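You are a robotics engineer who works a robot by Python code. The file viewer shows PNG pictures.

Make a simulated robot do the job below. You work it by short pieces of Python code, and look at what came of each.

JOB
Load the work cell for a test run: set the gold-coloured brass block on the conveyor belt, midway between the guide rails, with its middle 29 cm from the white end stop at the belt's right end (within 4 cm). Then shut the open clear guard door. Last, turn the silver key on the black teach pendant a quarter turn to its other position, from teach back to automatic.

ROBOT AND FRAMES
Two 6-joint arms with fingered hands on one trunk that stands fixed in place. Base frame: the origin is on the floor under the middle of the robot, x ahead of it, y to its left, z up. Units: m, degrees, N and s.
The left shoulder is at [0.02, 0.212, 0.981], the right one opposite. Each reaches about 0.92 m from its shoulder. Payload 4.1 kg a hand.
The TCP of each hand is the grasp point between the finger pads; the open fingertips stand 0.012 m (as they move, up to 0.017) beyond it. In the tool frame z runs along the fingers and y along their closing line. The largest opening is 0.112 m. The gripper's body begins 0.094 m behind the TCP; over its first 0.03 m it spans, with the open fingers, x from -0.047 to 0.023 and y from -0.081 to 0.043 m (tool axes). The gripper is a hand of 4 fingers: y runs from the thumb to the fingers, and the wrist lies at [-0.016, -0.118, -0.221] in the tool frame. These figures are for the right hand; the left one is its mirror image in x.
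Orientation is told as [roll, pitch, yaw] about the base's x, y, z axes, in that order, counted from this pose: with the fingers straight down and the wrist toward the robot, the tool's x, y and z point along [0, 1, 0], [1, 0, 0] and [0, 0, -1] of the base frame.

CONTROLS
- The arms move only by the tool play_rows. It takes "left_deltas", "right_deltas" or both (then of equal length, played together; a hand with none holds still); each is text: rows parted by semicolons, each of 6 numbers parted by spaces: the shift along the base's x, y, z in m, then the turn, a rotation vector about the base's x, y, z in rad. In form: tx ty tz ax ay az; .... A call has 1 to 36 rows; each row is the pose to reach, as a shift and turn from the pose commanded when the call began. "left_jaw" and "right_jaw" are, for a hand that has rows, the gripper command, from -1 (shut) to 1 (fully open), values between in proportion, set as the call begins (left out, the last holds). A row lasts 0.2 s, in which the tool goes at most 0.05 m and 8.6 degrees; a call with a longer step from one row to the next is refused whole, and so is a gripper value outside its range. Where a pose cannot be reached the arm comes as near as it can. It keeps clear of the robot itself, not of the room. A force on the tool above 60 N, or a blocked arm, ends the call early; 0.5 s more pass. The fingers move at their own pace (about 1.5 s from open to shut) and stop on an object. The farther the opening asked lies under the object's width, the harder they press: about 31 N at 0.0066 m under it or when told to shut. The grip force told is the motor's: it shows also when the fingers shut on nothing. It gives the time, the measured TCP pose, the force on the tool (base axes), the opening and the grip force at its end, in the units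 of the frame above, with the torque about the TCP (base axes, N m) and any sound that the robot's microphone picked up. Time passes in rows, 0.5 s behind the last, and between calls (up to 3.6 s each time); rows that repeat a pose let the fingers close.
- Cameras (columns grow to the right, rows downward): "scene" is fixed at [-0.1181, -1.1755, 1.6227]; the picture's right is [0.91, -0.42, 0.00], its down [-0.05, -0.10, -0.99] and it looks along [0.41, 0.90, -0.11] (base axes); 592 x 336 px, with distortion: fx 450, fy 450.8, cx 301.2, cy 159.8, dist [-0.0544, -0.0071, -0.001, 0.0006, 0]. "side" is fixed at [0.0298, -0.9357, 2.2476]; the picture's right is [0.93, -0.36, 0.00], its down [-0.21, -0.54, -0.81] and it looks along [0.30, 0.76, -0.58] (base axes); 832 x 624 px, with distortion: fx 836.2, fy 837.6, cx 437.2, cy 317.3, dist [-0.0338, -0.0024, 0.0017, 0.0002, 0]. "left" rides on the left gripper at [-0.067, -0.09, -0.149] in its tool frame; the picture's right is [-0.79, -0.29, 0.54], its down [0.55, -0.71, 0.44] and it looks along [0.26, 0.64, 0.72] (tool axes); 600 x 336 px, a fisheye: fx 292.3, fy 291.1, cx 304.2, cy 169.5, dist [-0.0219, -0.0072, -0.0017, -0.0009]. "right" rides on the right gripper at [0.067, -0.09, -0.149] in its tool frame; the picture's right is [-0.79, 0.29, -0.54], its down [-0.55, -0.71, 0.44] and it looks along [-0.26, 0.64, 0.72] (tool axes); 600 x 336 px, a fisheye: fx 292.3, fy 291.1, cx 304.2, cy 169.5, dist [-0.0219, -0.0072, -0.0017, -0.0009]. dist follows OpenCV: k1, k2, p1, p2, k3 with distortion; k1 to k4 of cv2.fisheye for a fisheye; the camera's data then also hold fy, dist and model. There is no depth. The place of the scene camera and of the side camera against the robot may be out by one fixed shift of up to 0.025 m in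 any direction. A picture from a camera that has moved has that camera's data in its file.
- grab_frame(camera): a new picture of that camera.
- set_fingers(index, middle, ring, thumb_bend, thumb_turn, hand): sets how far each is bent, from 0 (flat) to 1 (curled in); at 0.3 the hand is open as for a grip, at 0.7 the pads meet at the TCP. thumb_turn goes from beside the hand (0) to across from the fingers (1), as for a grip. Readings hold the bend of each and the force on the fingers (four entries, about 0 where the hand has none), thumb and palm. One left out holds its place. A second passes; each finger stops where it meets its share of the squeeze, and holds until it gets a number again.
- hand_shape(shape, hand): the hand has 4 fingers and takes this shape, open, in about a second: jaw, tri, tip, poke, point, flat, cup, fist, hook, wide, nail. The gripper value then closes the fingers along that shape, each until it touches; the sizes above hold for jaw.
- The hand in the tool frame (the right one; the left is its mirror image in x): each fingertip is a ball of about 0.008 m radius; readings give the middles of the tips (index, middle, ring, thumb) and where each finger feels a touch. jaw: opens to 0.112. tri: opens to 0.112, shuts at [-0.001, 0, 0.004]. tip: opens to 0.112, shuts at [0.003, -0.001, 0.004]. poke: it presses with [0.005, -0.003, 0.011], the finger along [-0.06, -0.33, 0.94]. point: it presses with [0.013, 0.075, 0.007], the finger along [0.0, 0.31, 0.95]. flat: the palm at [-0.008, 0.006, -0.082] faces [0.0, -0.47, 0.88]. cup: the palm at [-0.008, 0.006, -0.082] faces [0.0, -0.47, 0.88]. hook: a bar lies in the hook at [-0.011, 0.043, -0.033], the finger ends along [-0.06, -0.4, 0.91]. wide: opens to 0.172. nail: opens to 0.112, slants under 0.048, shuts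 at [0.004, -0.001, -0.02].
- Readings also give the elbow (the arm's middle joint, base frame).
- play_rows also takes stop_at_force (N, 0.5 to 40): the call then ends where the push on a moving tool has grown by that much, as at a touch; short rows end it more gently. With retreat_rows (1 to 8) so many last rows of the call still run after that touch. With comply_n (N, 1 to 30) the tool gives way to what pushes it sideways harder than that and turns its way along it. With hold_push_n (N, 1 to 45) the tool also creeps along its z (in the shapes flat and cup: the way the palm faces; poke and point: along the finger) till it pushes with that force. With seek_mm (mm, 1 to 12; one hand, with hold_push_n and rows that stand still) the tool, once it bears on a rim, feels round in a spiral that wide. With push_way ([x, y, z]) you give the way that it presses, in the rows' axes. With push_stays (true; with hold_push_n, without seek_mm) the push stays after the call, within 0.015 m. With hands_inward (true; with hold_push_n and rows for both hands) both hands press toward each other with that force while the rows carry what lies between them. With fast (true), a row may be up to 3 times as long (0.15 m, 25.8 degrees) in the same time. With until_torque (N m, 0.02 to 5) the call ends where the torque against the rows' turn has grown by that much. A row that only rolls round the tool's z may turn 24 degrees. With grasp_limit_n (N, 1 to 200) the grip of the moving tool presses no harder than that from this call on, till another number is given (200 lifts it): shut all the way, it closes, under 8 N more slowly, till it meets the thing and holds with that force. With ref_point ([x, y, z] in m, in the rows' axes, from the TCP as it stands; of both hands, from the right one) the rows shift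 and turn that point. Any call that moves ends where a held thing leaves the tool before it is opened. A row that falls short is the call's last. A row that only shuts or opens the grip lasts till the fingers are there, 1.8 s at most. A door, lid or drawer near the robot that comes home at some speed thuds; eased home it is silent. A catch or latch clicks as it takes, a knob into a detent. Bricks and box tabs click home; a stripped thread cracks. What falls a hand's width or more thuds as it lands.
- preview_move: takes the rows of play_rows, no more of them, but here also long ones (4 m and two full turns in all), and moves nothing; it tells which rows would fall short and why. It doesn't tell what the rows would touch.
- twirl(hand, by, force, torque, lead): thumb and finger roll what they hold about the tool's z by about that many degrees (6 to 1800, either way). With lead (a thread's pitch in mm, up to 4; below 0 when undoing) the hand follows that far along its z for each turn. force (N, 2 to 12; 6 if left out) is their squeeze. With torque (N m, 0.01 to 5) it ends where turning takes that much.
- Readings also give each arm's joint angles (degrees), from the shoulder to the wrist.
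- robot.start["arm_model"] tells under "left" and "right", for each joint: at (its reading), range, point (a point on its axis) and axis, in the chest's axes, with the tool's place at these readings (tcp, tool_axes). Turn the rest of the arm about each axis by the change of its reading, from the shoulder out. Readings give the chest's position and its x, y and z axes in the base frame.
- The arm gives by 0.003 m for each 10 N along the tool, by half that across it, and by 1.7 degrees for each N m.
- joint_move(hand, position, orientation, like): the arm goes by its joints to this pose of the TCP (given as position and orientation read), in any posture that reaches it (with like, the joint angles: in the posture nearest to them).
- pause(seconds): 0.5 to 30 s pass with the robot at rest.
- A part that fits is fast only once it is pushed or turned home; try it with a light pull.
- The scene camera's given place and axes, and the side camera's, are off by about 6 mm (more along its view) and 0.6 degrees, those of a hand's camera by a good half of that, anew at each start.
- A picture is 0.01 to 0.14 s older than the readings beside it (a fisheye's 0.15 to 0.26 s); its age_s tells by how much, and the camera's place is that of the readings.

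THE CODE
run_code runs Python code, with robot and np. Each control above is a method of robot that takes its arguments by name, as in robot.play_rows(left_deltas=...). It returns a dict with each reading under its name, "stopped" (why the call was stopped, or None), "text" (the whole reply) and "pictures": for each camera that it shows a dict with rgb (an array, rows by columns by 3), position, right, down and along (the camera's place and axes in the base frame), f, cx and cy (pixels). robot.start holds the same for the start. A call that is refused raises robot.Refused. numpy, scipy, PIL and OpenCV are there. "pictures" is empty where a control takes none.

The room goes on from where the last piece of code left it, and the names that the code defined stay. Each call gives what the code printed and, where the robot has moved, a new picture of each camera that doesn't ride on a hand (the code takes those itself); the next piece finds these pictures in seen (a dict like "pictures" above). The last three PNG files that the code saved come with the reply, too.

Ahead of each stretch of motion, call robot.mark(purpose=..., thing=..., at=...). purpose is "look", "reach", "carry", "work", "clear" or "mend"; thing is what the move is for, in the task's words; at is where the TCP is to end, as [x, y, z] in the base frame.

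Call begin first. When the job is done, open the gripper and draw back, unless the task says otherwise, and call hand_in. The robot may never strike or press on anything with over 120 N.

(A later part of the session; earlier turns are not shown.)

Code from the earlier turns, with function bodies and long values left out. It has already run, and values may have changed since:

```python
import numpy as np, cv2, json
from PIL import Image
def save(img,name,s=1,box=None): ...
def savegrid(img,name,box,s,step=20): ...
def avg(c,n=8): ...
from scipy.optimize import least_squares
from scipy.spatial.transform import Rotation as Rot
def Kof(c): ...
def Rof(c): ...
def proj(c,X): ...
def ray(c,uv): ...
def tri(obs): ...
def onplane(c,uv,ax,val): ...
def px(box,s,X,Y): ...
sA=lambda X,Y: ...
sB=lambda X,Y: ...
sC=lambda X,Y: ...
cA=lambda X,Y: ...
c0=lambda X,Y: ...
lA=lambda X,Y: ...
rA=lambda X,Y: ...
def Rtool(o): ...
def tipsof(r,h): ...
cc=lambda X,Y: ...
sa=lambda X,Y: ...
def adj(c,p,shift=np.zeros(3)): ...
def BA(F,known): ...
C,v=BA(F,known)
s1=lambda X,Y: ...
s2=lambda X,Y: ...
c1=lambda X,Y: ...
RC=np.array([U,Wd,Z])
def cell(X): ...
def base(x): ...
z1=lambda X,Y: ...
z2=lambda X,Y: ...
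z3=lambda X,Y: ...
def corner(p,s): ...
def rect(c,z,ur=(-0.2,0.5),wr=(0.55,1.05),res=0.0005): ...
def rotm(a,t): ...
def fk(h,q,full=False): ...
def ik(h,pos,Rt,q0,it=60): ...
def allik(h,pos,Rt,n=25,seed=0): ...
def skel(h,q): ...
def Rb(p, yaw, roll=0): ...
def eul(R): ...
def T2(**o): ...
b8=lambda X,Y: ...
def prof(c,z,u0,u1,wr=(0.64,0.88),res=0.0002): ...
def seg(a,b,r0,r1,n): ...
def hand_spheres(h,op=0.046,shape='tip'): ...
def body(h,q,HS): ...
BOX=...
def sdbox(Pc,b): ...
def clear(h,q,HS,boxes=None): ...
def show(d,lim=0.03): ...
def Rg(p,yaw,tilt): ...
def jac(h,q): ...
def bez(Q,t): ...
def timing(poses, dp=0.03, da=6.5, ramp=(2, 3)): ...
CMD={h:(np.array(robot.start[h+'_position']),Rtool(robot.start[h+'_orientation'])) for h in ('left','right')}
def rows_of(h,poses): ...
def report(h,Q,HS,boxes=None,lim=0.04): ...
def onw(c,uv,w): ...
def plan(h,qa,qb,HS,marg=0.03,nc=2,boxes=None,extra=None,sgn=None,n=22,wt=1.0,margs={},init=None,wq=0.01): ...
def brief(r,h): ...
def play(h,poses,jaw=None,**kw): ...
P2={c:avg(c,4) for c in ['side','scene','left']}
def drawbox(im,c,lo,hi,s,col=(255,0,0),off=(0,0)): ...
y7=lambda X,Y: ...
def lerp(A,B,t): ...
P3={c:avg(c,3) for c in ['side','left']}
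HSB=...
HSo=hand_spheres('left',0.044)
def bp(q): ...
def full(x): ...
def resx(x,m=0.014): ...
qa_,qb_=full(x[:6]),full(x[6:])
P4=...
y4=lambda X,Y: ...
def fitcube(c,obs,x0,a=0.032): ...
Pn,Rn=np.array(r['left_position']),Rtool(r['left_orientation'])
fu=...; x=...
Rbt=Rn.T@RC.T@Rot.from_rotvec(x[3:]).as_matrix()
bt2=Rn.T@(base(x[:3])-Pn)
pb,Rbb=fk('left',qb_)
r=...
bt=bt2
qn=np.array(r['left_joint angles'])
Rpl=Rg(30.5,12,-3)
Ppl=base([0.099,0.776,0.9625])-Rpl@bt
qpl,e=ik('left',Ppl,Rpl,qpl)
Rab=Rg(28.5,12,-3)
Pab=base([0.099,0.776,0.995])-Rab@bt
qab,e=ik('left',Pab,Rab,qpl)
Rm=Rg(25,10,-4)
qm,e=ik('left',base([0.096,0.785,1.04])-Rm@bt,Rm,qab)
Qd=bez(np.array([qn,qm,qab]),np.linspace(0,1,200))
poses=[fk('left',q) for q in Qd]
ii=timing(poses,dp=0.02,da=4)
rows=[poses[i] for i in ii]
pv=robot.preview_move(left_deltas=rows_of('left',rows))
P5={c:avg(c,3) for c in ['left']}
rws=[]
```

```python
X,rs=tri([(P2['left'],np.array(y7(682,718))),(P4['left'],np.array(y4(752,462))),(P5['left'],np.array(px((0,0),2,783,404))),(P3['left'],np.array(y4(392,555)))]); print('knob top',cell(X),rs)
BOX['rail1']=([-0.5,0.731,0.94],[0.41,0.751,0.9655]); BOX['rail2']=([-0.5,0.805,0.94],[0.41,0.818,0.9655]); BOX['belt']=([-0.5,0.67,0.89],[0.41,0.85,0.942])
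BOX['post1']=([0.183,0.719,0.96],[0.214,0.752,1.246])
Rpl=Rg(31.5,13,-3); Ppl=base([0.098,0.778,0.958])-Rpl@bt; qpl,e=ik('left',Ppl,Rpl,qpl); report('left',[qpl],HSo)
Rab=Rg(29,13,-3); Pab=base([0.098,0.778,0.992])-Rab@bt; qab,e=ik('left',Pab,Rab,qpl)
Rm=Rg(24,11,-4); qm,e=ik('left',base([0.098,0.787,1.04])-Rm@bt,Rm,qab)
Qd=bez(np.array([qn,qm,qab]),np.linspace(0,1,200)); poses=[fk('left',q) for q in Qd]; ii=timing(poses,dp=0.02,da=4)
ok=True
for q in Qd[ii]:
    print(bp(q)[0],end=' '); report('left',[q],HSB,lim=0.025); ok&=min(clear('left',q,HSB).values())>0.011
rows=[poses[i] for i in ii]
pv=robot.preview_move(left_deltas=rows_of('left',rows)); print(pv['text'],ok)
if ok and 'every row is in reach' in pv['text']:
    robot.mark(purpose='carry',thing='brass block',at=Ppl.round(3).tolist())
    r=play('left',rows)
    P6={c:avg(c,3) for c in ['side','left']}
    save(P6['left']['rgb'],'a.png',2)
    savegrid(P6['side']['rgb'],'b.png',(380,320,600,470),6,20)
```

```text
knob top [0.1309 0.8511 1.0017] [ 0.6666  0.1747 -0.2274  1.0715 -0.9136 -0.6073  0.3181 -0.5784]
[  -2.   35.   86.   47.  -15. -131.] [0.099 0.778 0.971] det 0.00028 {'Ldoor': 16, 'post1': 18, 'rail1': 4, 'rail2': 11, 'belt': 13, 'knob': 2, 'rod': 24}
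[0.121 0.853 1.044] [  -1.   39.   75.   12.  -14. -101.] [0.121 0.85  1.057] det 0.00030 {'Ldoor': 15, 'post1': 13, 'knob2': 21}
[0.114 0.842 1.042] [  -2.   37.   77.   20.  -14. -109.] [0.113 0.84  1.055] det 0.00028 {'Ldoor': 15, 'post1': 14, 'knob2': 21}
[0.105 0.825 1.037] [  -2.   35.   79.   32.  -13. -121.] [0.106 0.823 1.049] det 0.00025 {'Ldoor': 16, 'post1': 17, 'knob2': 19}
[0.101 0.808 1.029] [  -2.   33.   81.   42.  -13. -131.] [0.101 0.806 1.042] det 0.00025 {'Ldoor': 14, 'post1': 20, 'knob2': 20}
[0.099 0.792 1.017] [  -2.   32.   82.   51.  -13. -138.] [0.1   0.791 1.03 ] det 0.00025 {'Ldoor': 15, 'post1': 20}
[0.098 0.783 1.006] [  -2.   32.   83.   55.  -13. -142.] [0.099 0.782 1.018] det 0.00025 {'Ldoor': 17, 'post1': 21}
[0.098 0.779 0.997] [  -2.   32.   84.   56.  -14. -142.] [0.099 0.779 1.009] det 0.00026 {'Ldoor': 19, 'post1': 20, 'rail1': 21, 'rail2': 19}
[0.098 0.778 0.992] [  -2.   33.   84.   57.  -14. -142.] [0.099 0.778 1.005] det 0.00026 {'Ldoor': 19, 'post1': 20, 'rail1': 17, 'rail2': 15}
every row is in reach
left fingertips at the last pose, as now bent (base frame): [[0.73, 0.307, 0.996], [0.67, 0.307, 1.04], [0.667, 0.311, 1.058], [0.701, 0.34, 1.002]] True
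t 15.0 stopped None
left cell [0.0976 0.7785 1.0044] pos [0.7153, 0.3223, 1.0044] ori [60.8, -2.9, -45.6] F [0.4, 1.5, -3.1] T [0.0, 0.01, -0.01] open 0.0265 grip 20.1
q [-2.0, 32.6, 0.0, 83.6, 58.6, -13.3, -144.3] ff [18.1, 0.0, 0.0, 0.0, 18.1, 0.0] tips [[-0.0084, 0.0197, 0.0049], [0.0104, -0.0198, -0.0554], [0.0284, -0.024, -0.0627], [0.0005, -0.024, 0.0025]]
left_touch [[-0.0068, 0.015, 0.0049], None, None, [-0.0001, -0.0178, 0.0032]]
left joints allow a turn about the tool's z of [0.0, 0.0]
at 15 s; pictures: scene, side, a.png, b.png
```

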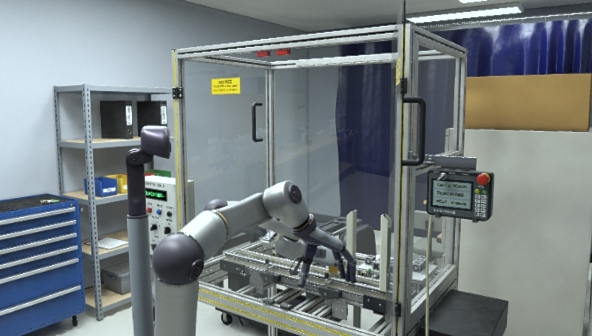

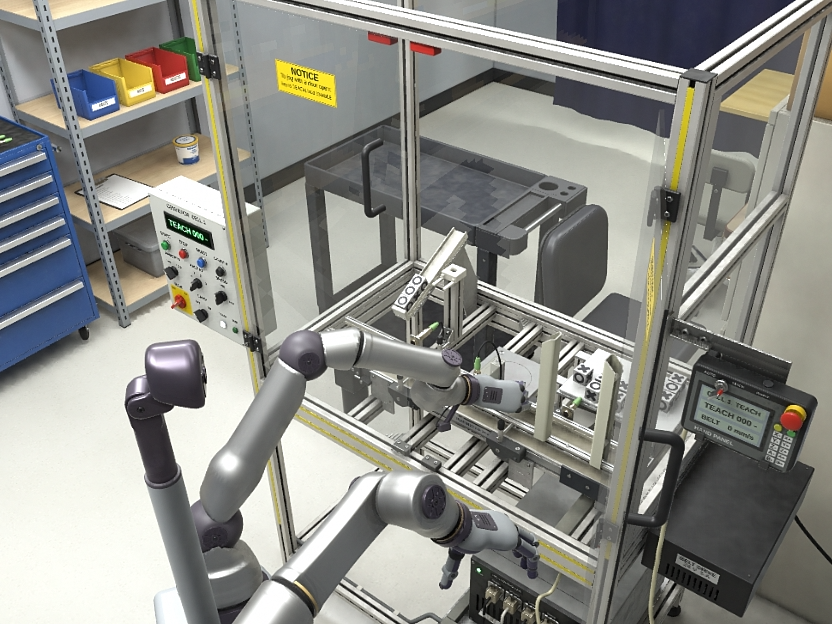

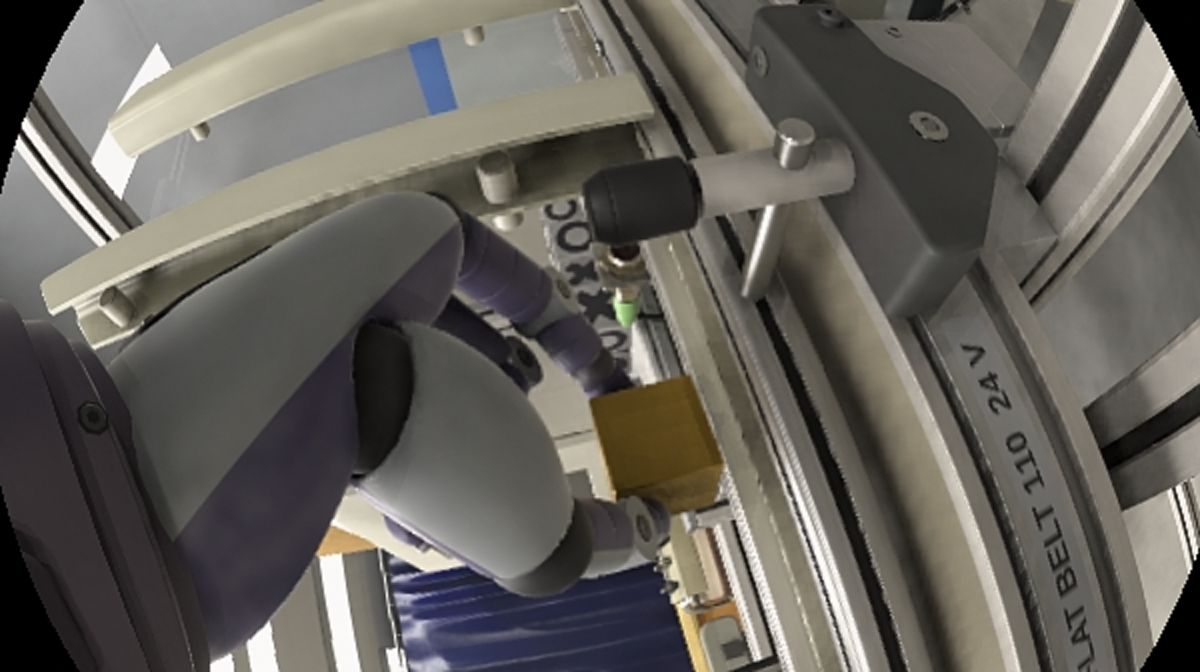

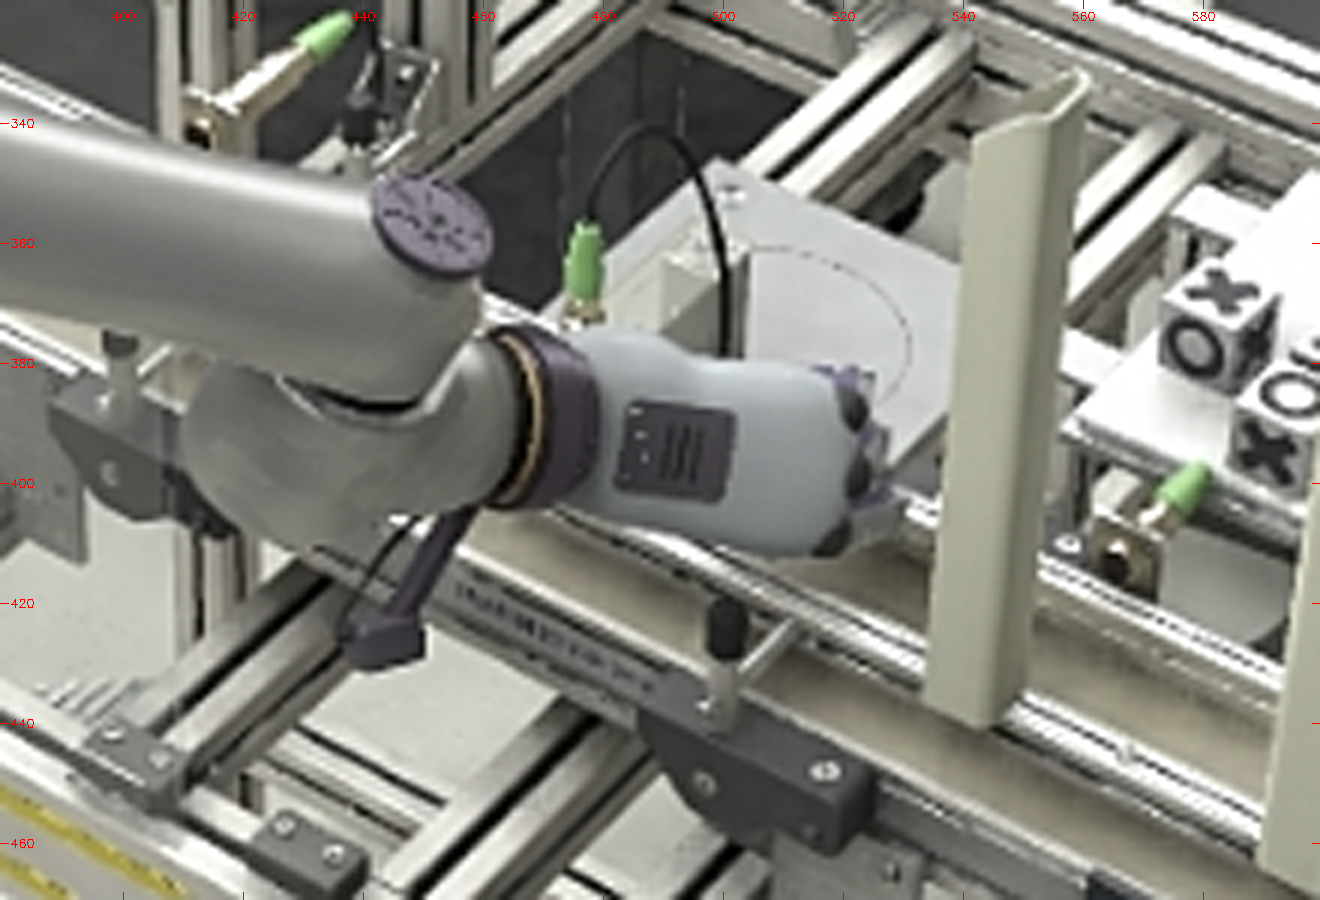

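```python
A=CMD['left']; Bp=(Ppl+base([0.001,0,-0.0025]),Rpl)
rows=[lerp(A,Bp,t) for t in (0.15,0.3,0.45,0.6,0.72,0.82,0.9,0.96,1.0)]
robot.mark(purpose='carry',thing='brass block',at=Ppl.round(3).tolist())
r=play('left',rows,stop_at_force=3)
Pn,Rn=np.array(r['left_position']),Rtool(r['left_orientation']); print('block centre',cell(Pn+Rn@bt))
P7={c:avg(c,3) for c in ['side','left']}
save(P7['left']['rgb'],'a.png',2)
savegrid(P7['side']['rgb'],'b.png',(400,350,580,470),7,20)
```

```text
t 16.6 stopped stopped in row 5 (left hand): the force on the tool changed by as much as was asked; the commanded pose now lies on the row's line, as far along as the tool got
left cell [0.0991 0.7783 0.9879] pos [0.716, 0.3209, 0.9879] ori [59.5, -2.8, -45.6] F [-1.2, 0.2, -1.7] T [0.02, -0.03, 0.02] open 0.0265 grip 20.2
q [-1.7, 33.9, 0.0, 84.4, 54.0, -13.7, -138.8] ff [18.3, 0.1, 0.1, 0.1, 18.3, 0.1] tips [[-0.0084, 0.0197, 0.0049], [0.0104, -0.0198, -0.0554], [0.0284, -0.024, -0.0627], [0.0005, -0.024, 0.0025]]
left_touch [[-0.007, 0.0145, 0.0044], None, None, [-0.0002, -0.0182, 0.003]]
left joints allow a turn about the tool's z of [0.0, 0.0]
stopped in row 5 (left hand) the force on the tool changed by as much as was asked; the commanded pose now lies on the row's line, as far along as the tool got
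block centre [0.0984 0.7782 0.9751]
at 17 s; pictures: scene, side, a.png, b.png
```

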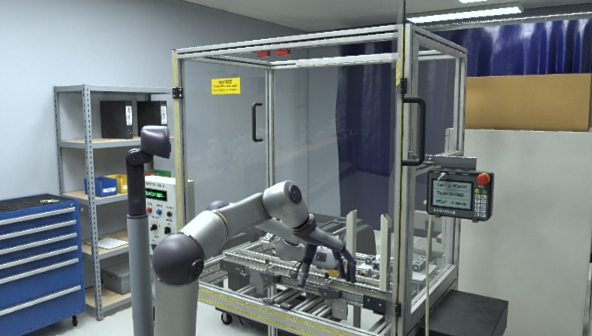

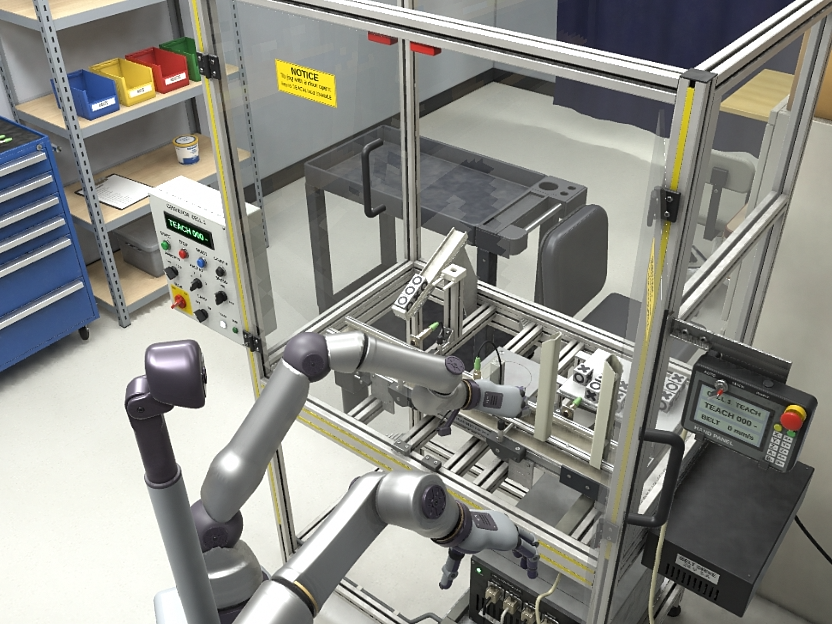

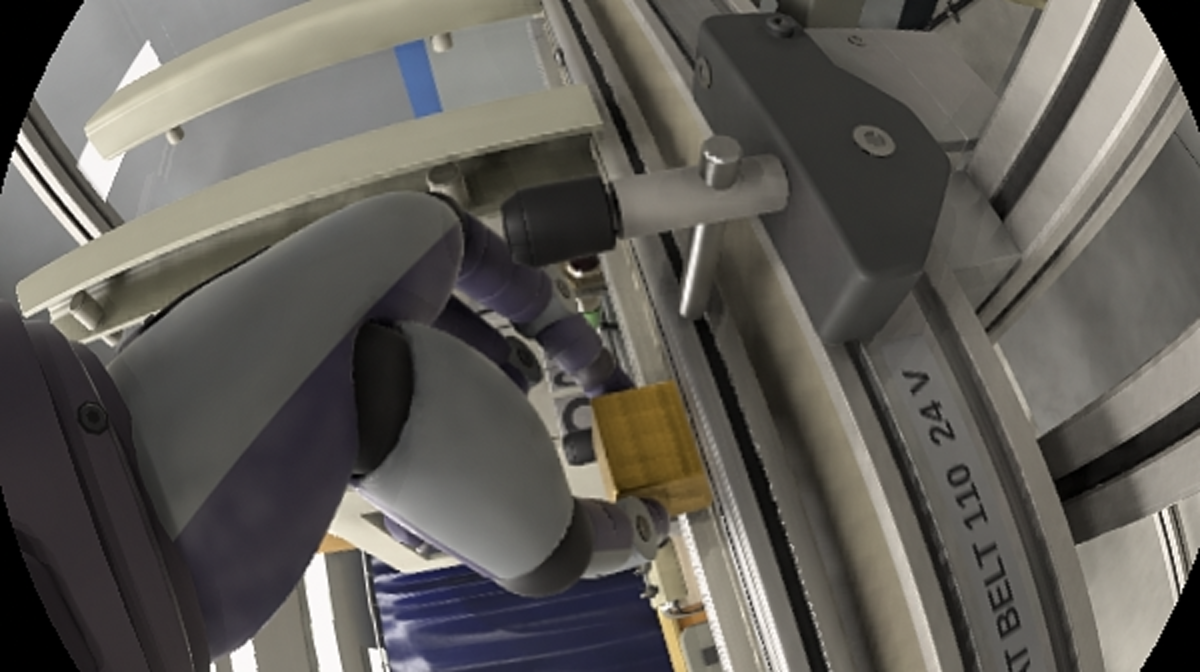

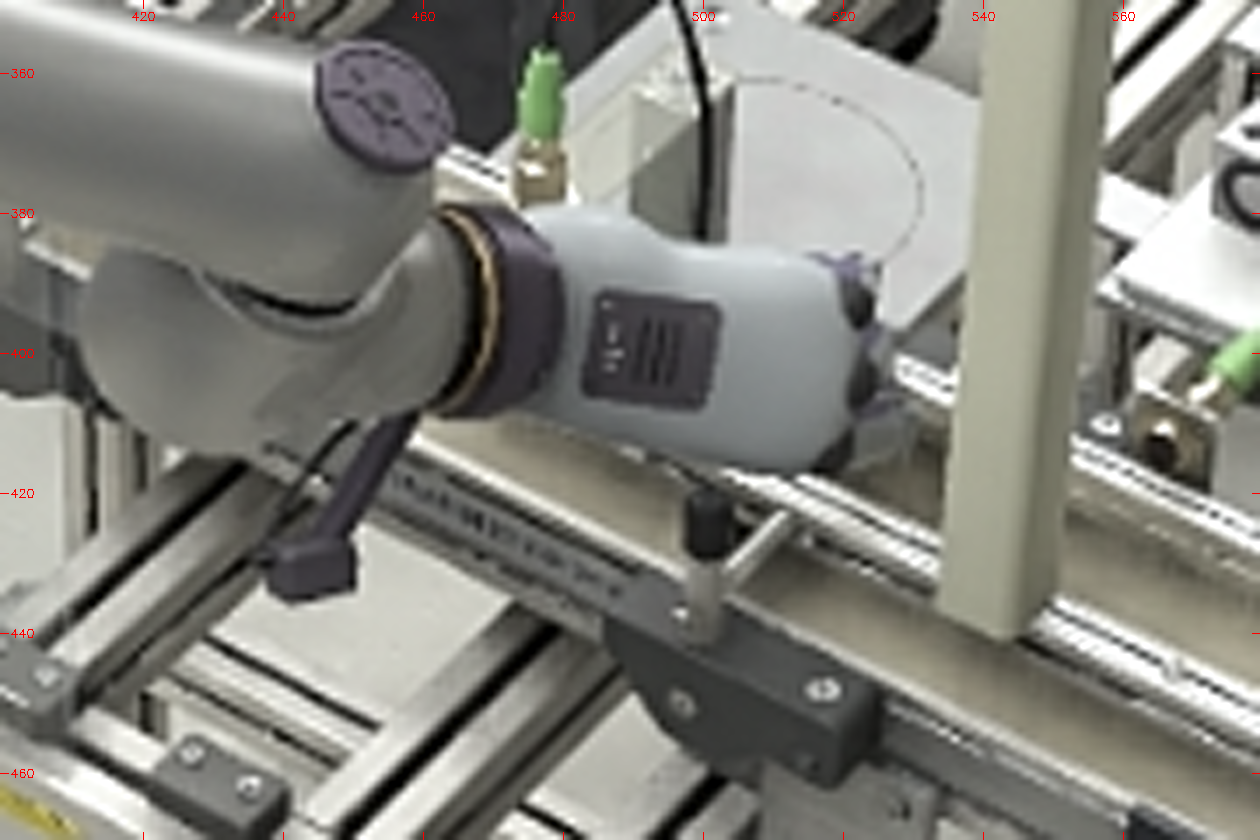

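```python
r=robot.pause(seconds=0.5); brief(r,'left')
```

```text
t 17.2 stopped None
left cell [0.0991 0.7775 0.9873] pos [0.7153, 0.3205, 0.9873] ori [59.5, -3.0, -45.6] F [-0.6, 0.5, -1.4] T [0.01, -0.06, -0.05] open 0.0265 grip 20.4
q [-1.7, 33.8, 0.0, 84.6, 53.5, -13.7, -138.1] ff [18.4, 0.0, 0.1, 0.0, 18.2, 0.0] tips [[-0.0084, 0.0197, 0.0049], [0.0104, -0.0198, -0.0554], [0.0284, -0.024, -0.0627], [0.0005, -0.024, 0.0025]]
left_mean force [0.05, -0.45, -1.69]
left_touch [[-0.0076, 0.0144, 0.0049], None, None, [0.0001, -0.0183, 0.0028]]
right_mean force [-0.2, 0.04, -0.38]
at 17 s; pictures: scene, side
```

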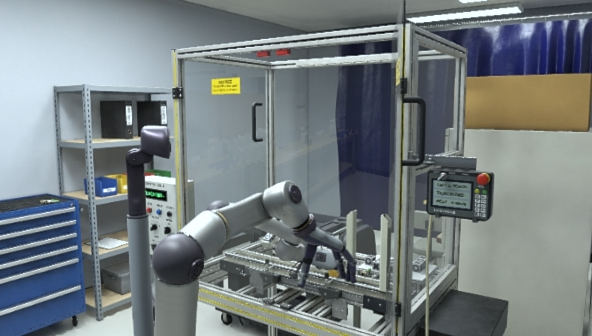

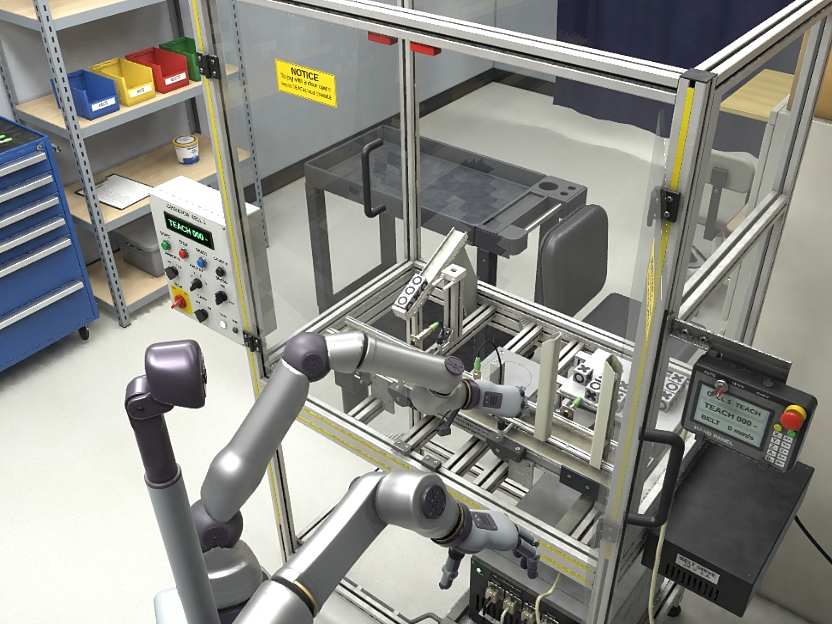

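```python
A=(np.array(r['left_position']),Rtool(r['left_orientation'])); CMD['left']=A
rows=[lerp(A,Bp,t) for t in (0.12,0.26,0.42,0.58,0.72,0.84,0.93,1.0)]
r=play('left',rows,stop_at_force=5)
Pn,Rn=np.array(r['left_position']),Rtool(r['left_orientation']); print('block centre',cell(Pn+Rn@bt))
P7={c:avg(c,3) for c in ['side','left','scene']}
save(P7['left']['rgb'],'a.png',2)
savegrid(P7['scene']['rgb'],'b.png',(280,235,380,305),12,10)
```

```text
t 18.3 stopped stopped in row 3 (left hand): the force on the tool changed by as much as was asked; the commanded pose now lies on the row's line, as far along as the tool got
left cell [0.0986 0.7783 0.9857] pos [0.7157, 0.3214, 0.9857] ori [59.5, -2.8, -45.6] F [-1.3, -0.1, -1.8] T [-0.01, -0.03, -0.02] open 0.0262 grip 19.8
q [-1.9, 33.8, 0.0, 84.9, 52.7, -14.0, -137.4] ff [18.5, 0.0, 0.1, 0.1, 18.6, 0.0] tips [[-0.008, 0.0187, 0.0047], [0.0104, -0.0198, -0.0554], [0.0284, -0.024, -0.0627], [0.0005, -0.024, 0.0025]]
left_touch [[-0.0071, 0.0157, 0.0053], None, None, [-0.0003, -0.0184, 0.003]]
left joints allow a turn about the tool's z of [0.0, 0.0]
stopped in row 3 (left hand) the force on the tool changed by as much as was asked; the commanded pose now lies on the row's line, as far along as the tool got
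block centre [0.0978 0.7782 0.9729]
at 18 s; pictures: scene, side, a.png, b.png
```

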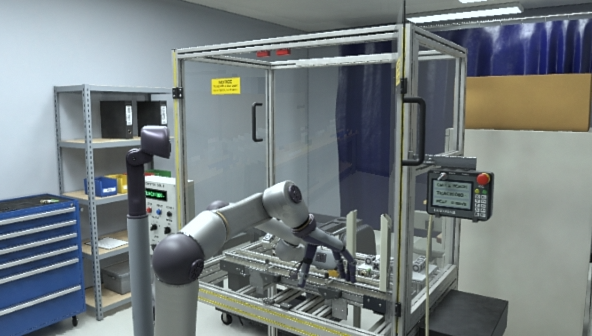

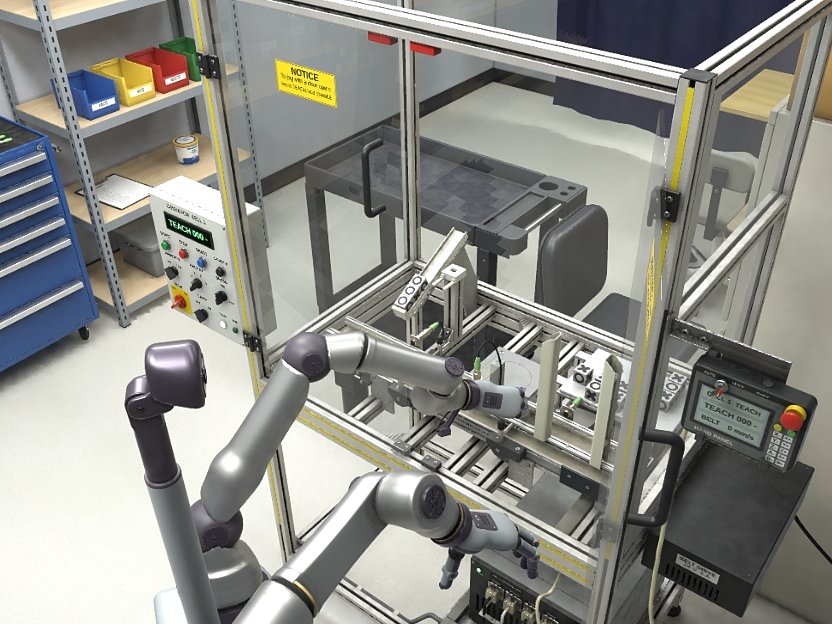

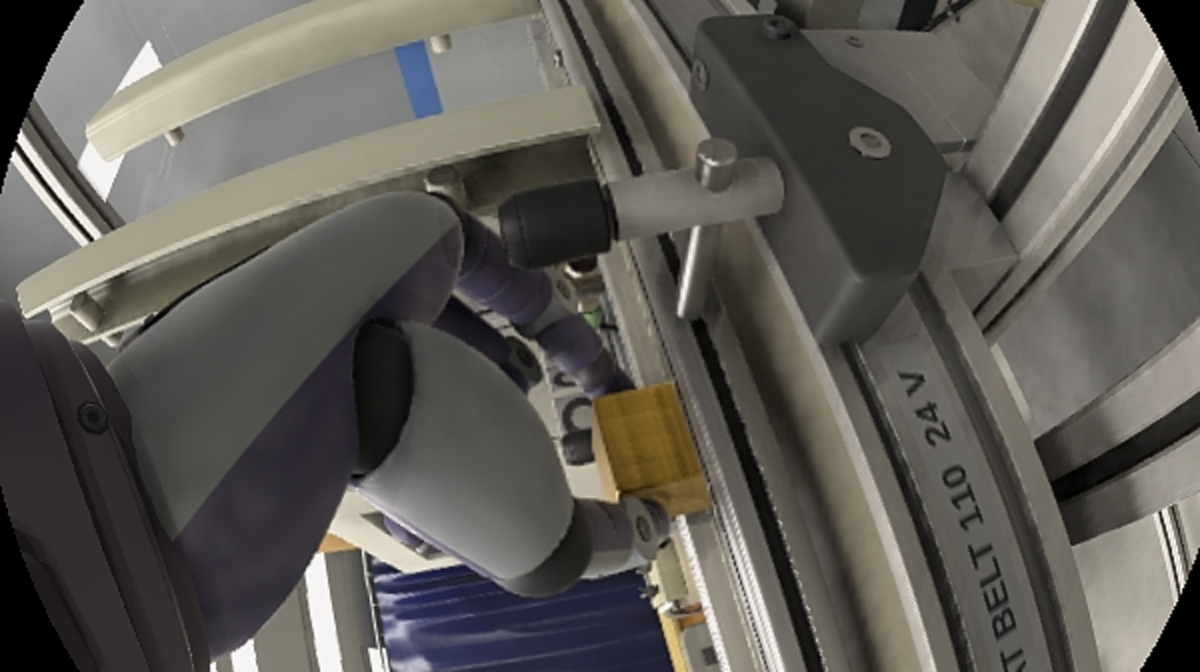

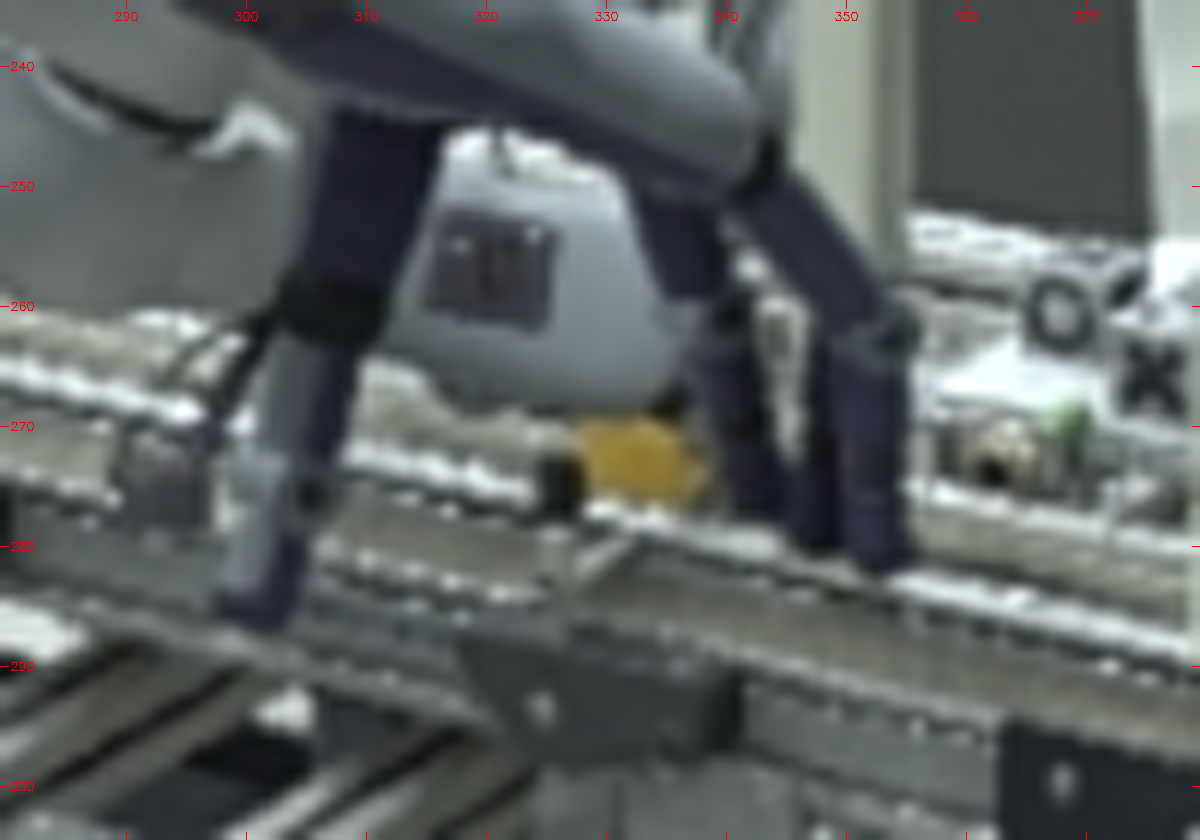

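```python
def xsec(c,u0,u1,wr=(0.725,0.83),zr=(0.93,0.985),res=0.00015):
    ws=np.arange(wr[0],wr[1],res); zs=np.arange(zr[1],zr[0],-res); WW,ZZ=np.meshgrid(ws,zs); acc=0
    us=np.linspace(u0,u1,7)
    for u in us:
        uv=proj(c,base(np.stack([np.full(WW.size,u),WW.ravel(),ZZ.ravel()],1))).reshape(len(zs),len(ws),2).astype(np.float32)
        acc=acc+cv2.remap(c['rgb'],uv[...,0],uv[...,1],cv2.INTER_CUBIC).astype(float)
    im=(acc/len(us)).astype(np.uint8).copy()
    for w in np.arange(0.73,wr[1],0.01):
        X=int((w-wr[0])/res); cv2.putText(im,'%.2f'%w,(X-15,12),0,0.4,(255,0,0),1)
        for z in np.arange(0.94,zr[1],0.01): cv2.circle(im,(X,int((zr[1]-z)/res)),2,(255,0,0),-1)
    for z in np.arange(0.94,zr[1],0.01): cv2.putText(im,'%.2f'%z,(0,int((zr[1]-z)/res)+4),0,0.4,(255,0,0),1)
    return im
ims=[xsec(P2['left'],0.09,0.105),xsec(P3['left'],0.095,0.11),xsec(P5['left'],0.085,0.1),xsec(P6['left'],0.045,0.055),xsec(C['side'],0.05,0.1),xsec(P4['left'],0.09,0.105)]
Image.fromarray(np.vstack([np.hstack(ims[i:i+2]) for i in (0,2,4)])).save('a.png')
save(P7['left']['rgb'],'b.png',8,(270,160,390,290))
save(P2['left']['rgb'],'c.png',5,(400,0,600,250))
```

```text
at 18 s; pictures: a.png, b.png, c.png
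```

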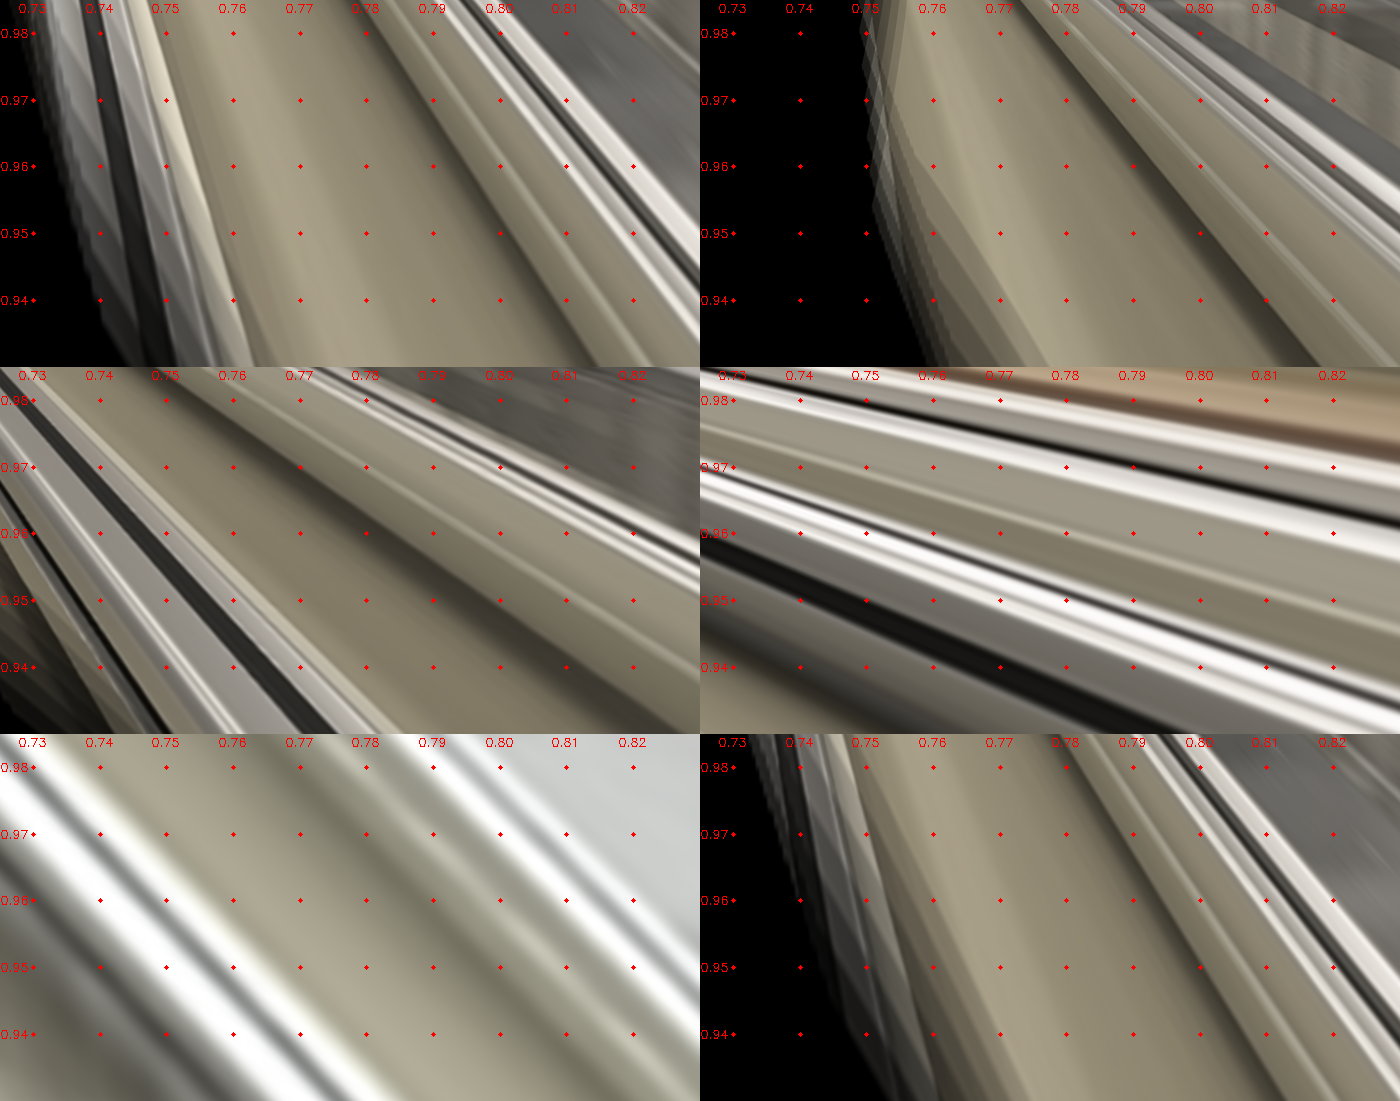

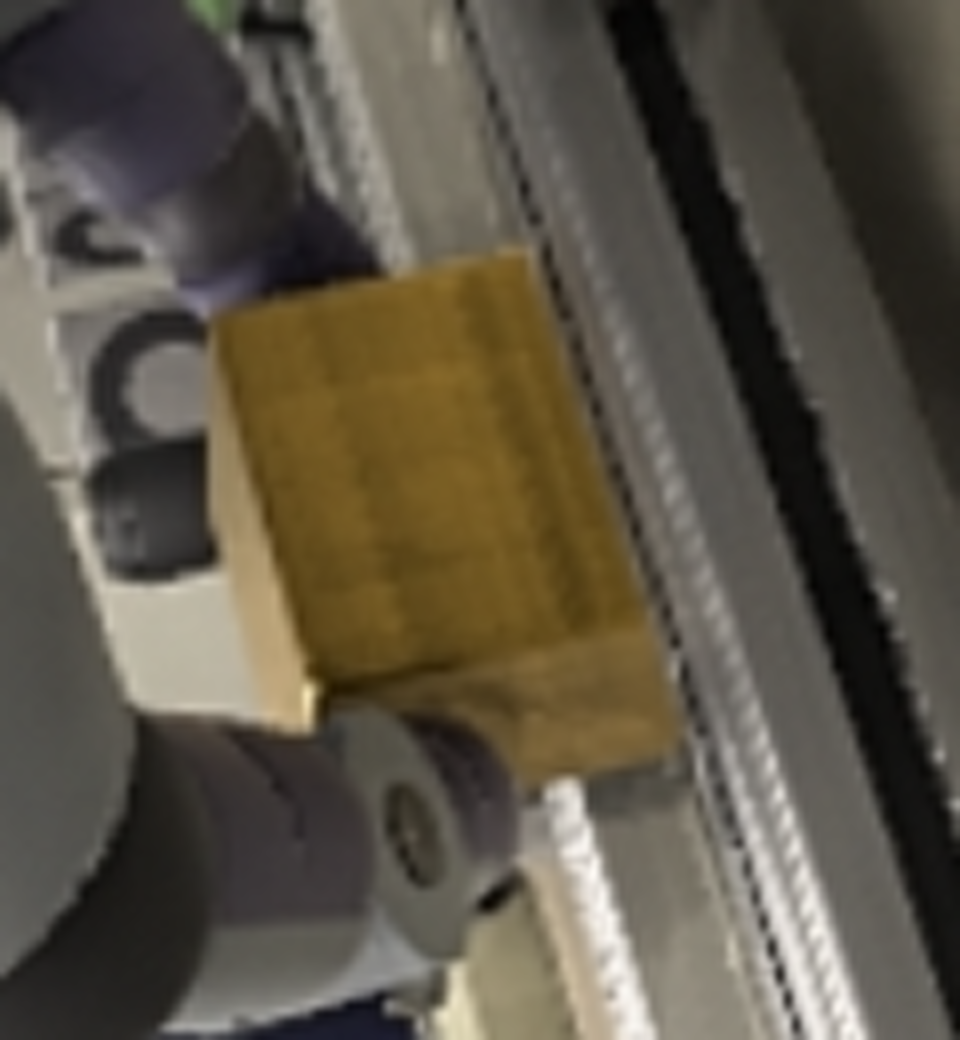

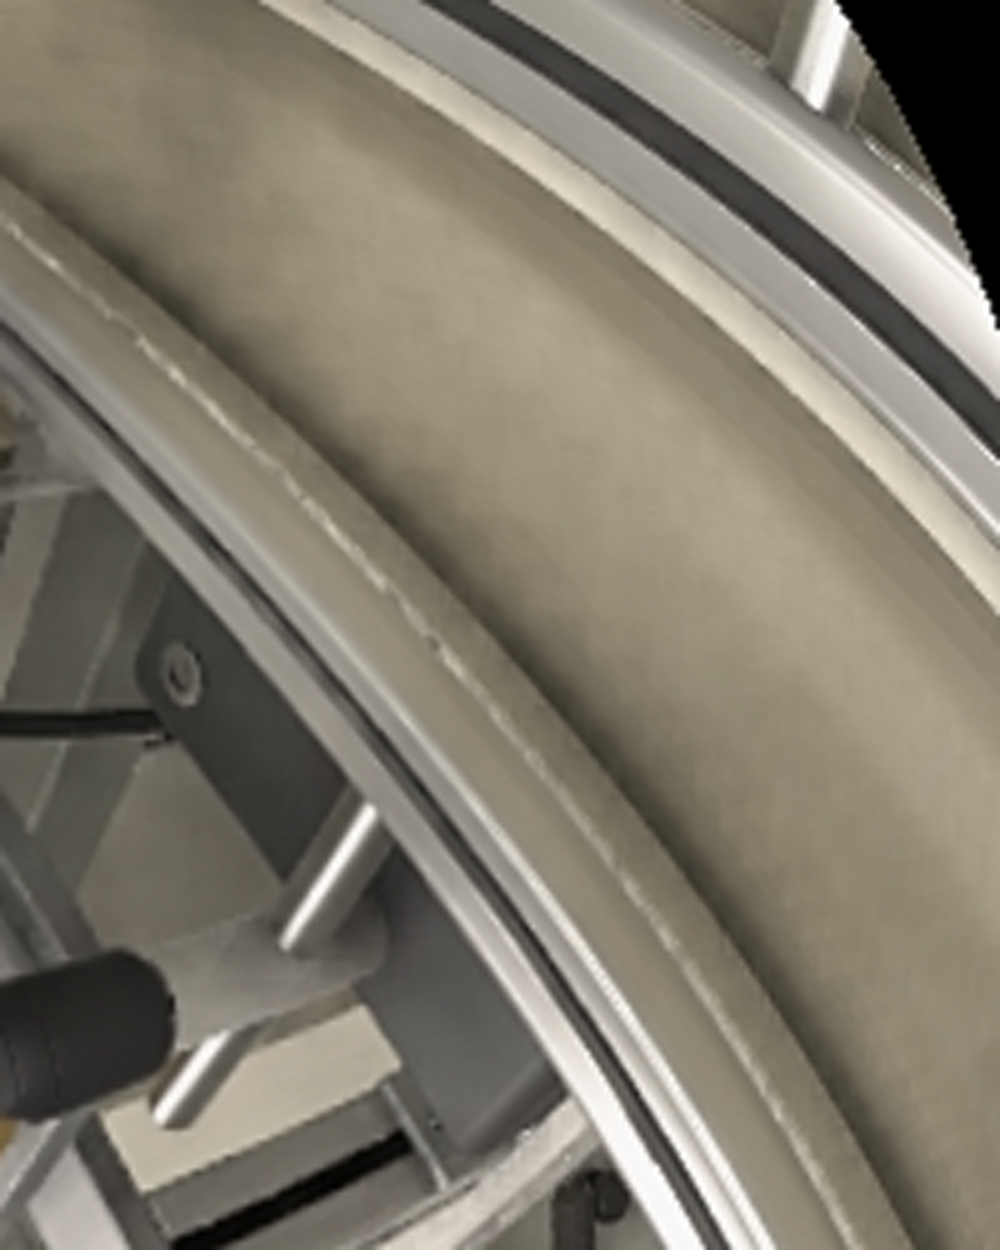

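```python
a=P6['left']['rgb']; b=P7['left']['rgb']
box=(280,175,375,270); s=8
ia=cv2.resize(a[box[1]:box[3],box[0]:box[2]],None,fx=s,fy=s,interpolation=cv2.INTER_CUBIC).copy()
ib=cv2.resize(b[box[1]:box[3],box[0]:box[2]],None,fx=s,fy=s,interpolation=cv2.INTER_CUBIC).copy()
Image.fromarray(np.hstack([ia,ib])).save('a.png')
def drawcube(im,c,Pc,Rc,s,off,col=(255,0,0),a=0.032):
    import itertools
    cs=list(itertools.product((-1,1),repeat=3))
    for i in cs:
        for j in cs:
            if i<j and sum(x!=y for x,y in zip(i,j))==1:
                uv=(proj(c,[Pc+Rc@np.array(i)*a/2,Pc+Rc@np.array(j)*a/2])-off+0.5)*s
                cv2.line(im,tuple(uv[0].astype(int)),tuple(uv[1].astype(int)),col,1)
drawcube(ib,P7['left'],Pn+Rn@bt,Rn@Rbt,s,box[:2])
p6=np.array([0.7153,0.3223,1.0044]); R6=Rtool([60.8,-2.9,-45.6]); drawcube(ia,P6['left'],p6+R6@bt,R6@Rbt,s,box[:2])
Image.fromarray(np.hstack([ia,ib])).save('b.png')
import itertools
for i in itertools.product((-1,1),(-1,1),(-1,)): print(i,cell(Pn+Rn@bt+Rn@Rbt@np.array(i)*0.016))
```

```text
(-1, -1, -1) [0.0842 0.7596 0.9575]
(-1, 1, -1) [0.0793 0.7912 0.9569]
(1, -1, -1) [0.1158 0.7644 0.957 ]
(1, 1, -1) [0.111  0.796  0.9563]
at 18 s; pictures: a.png, b.png
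```

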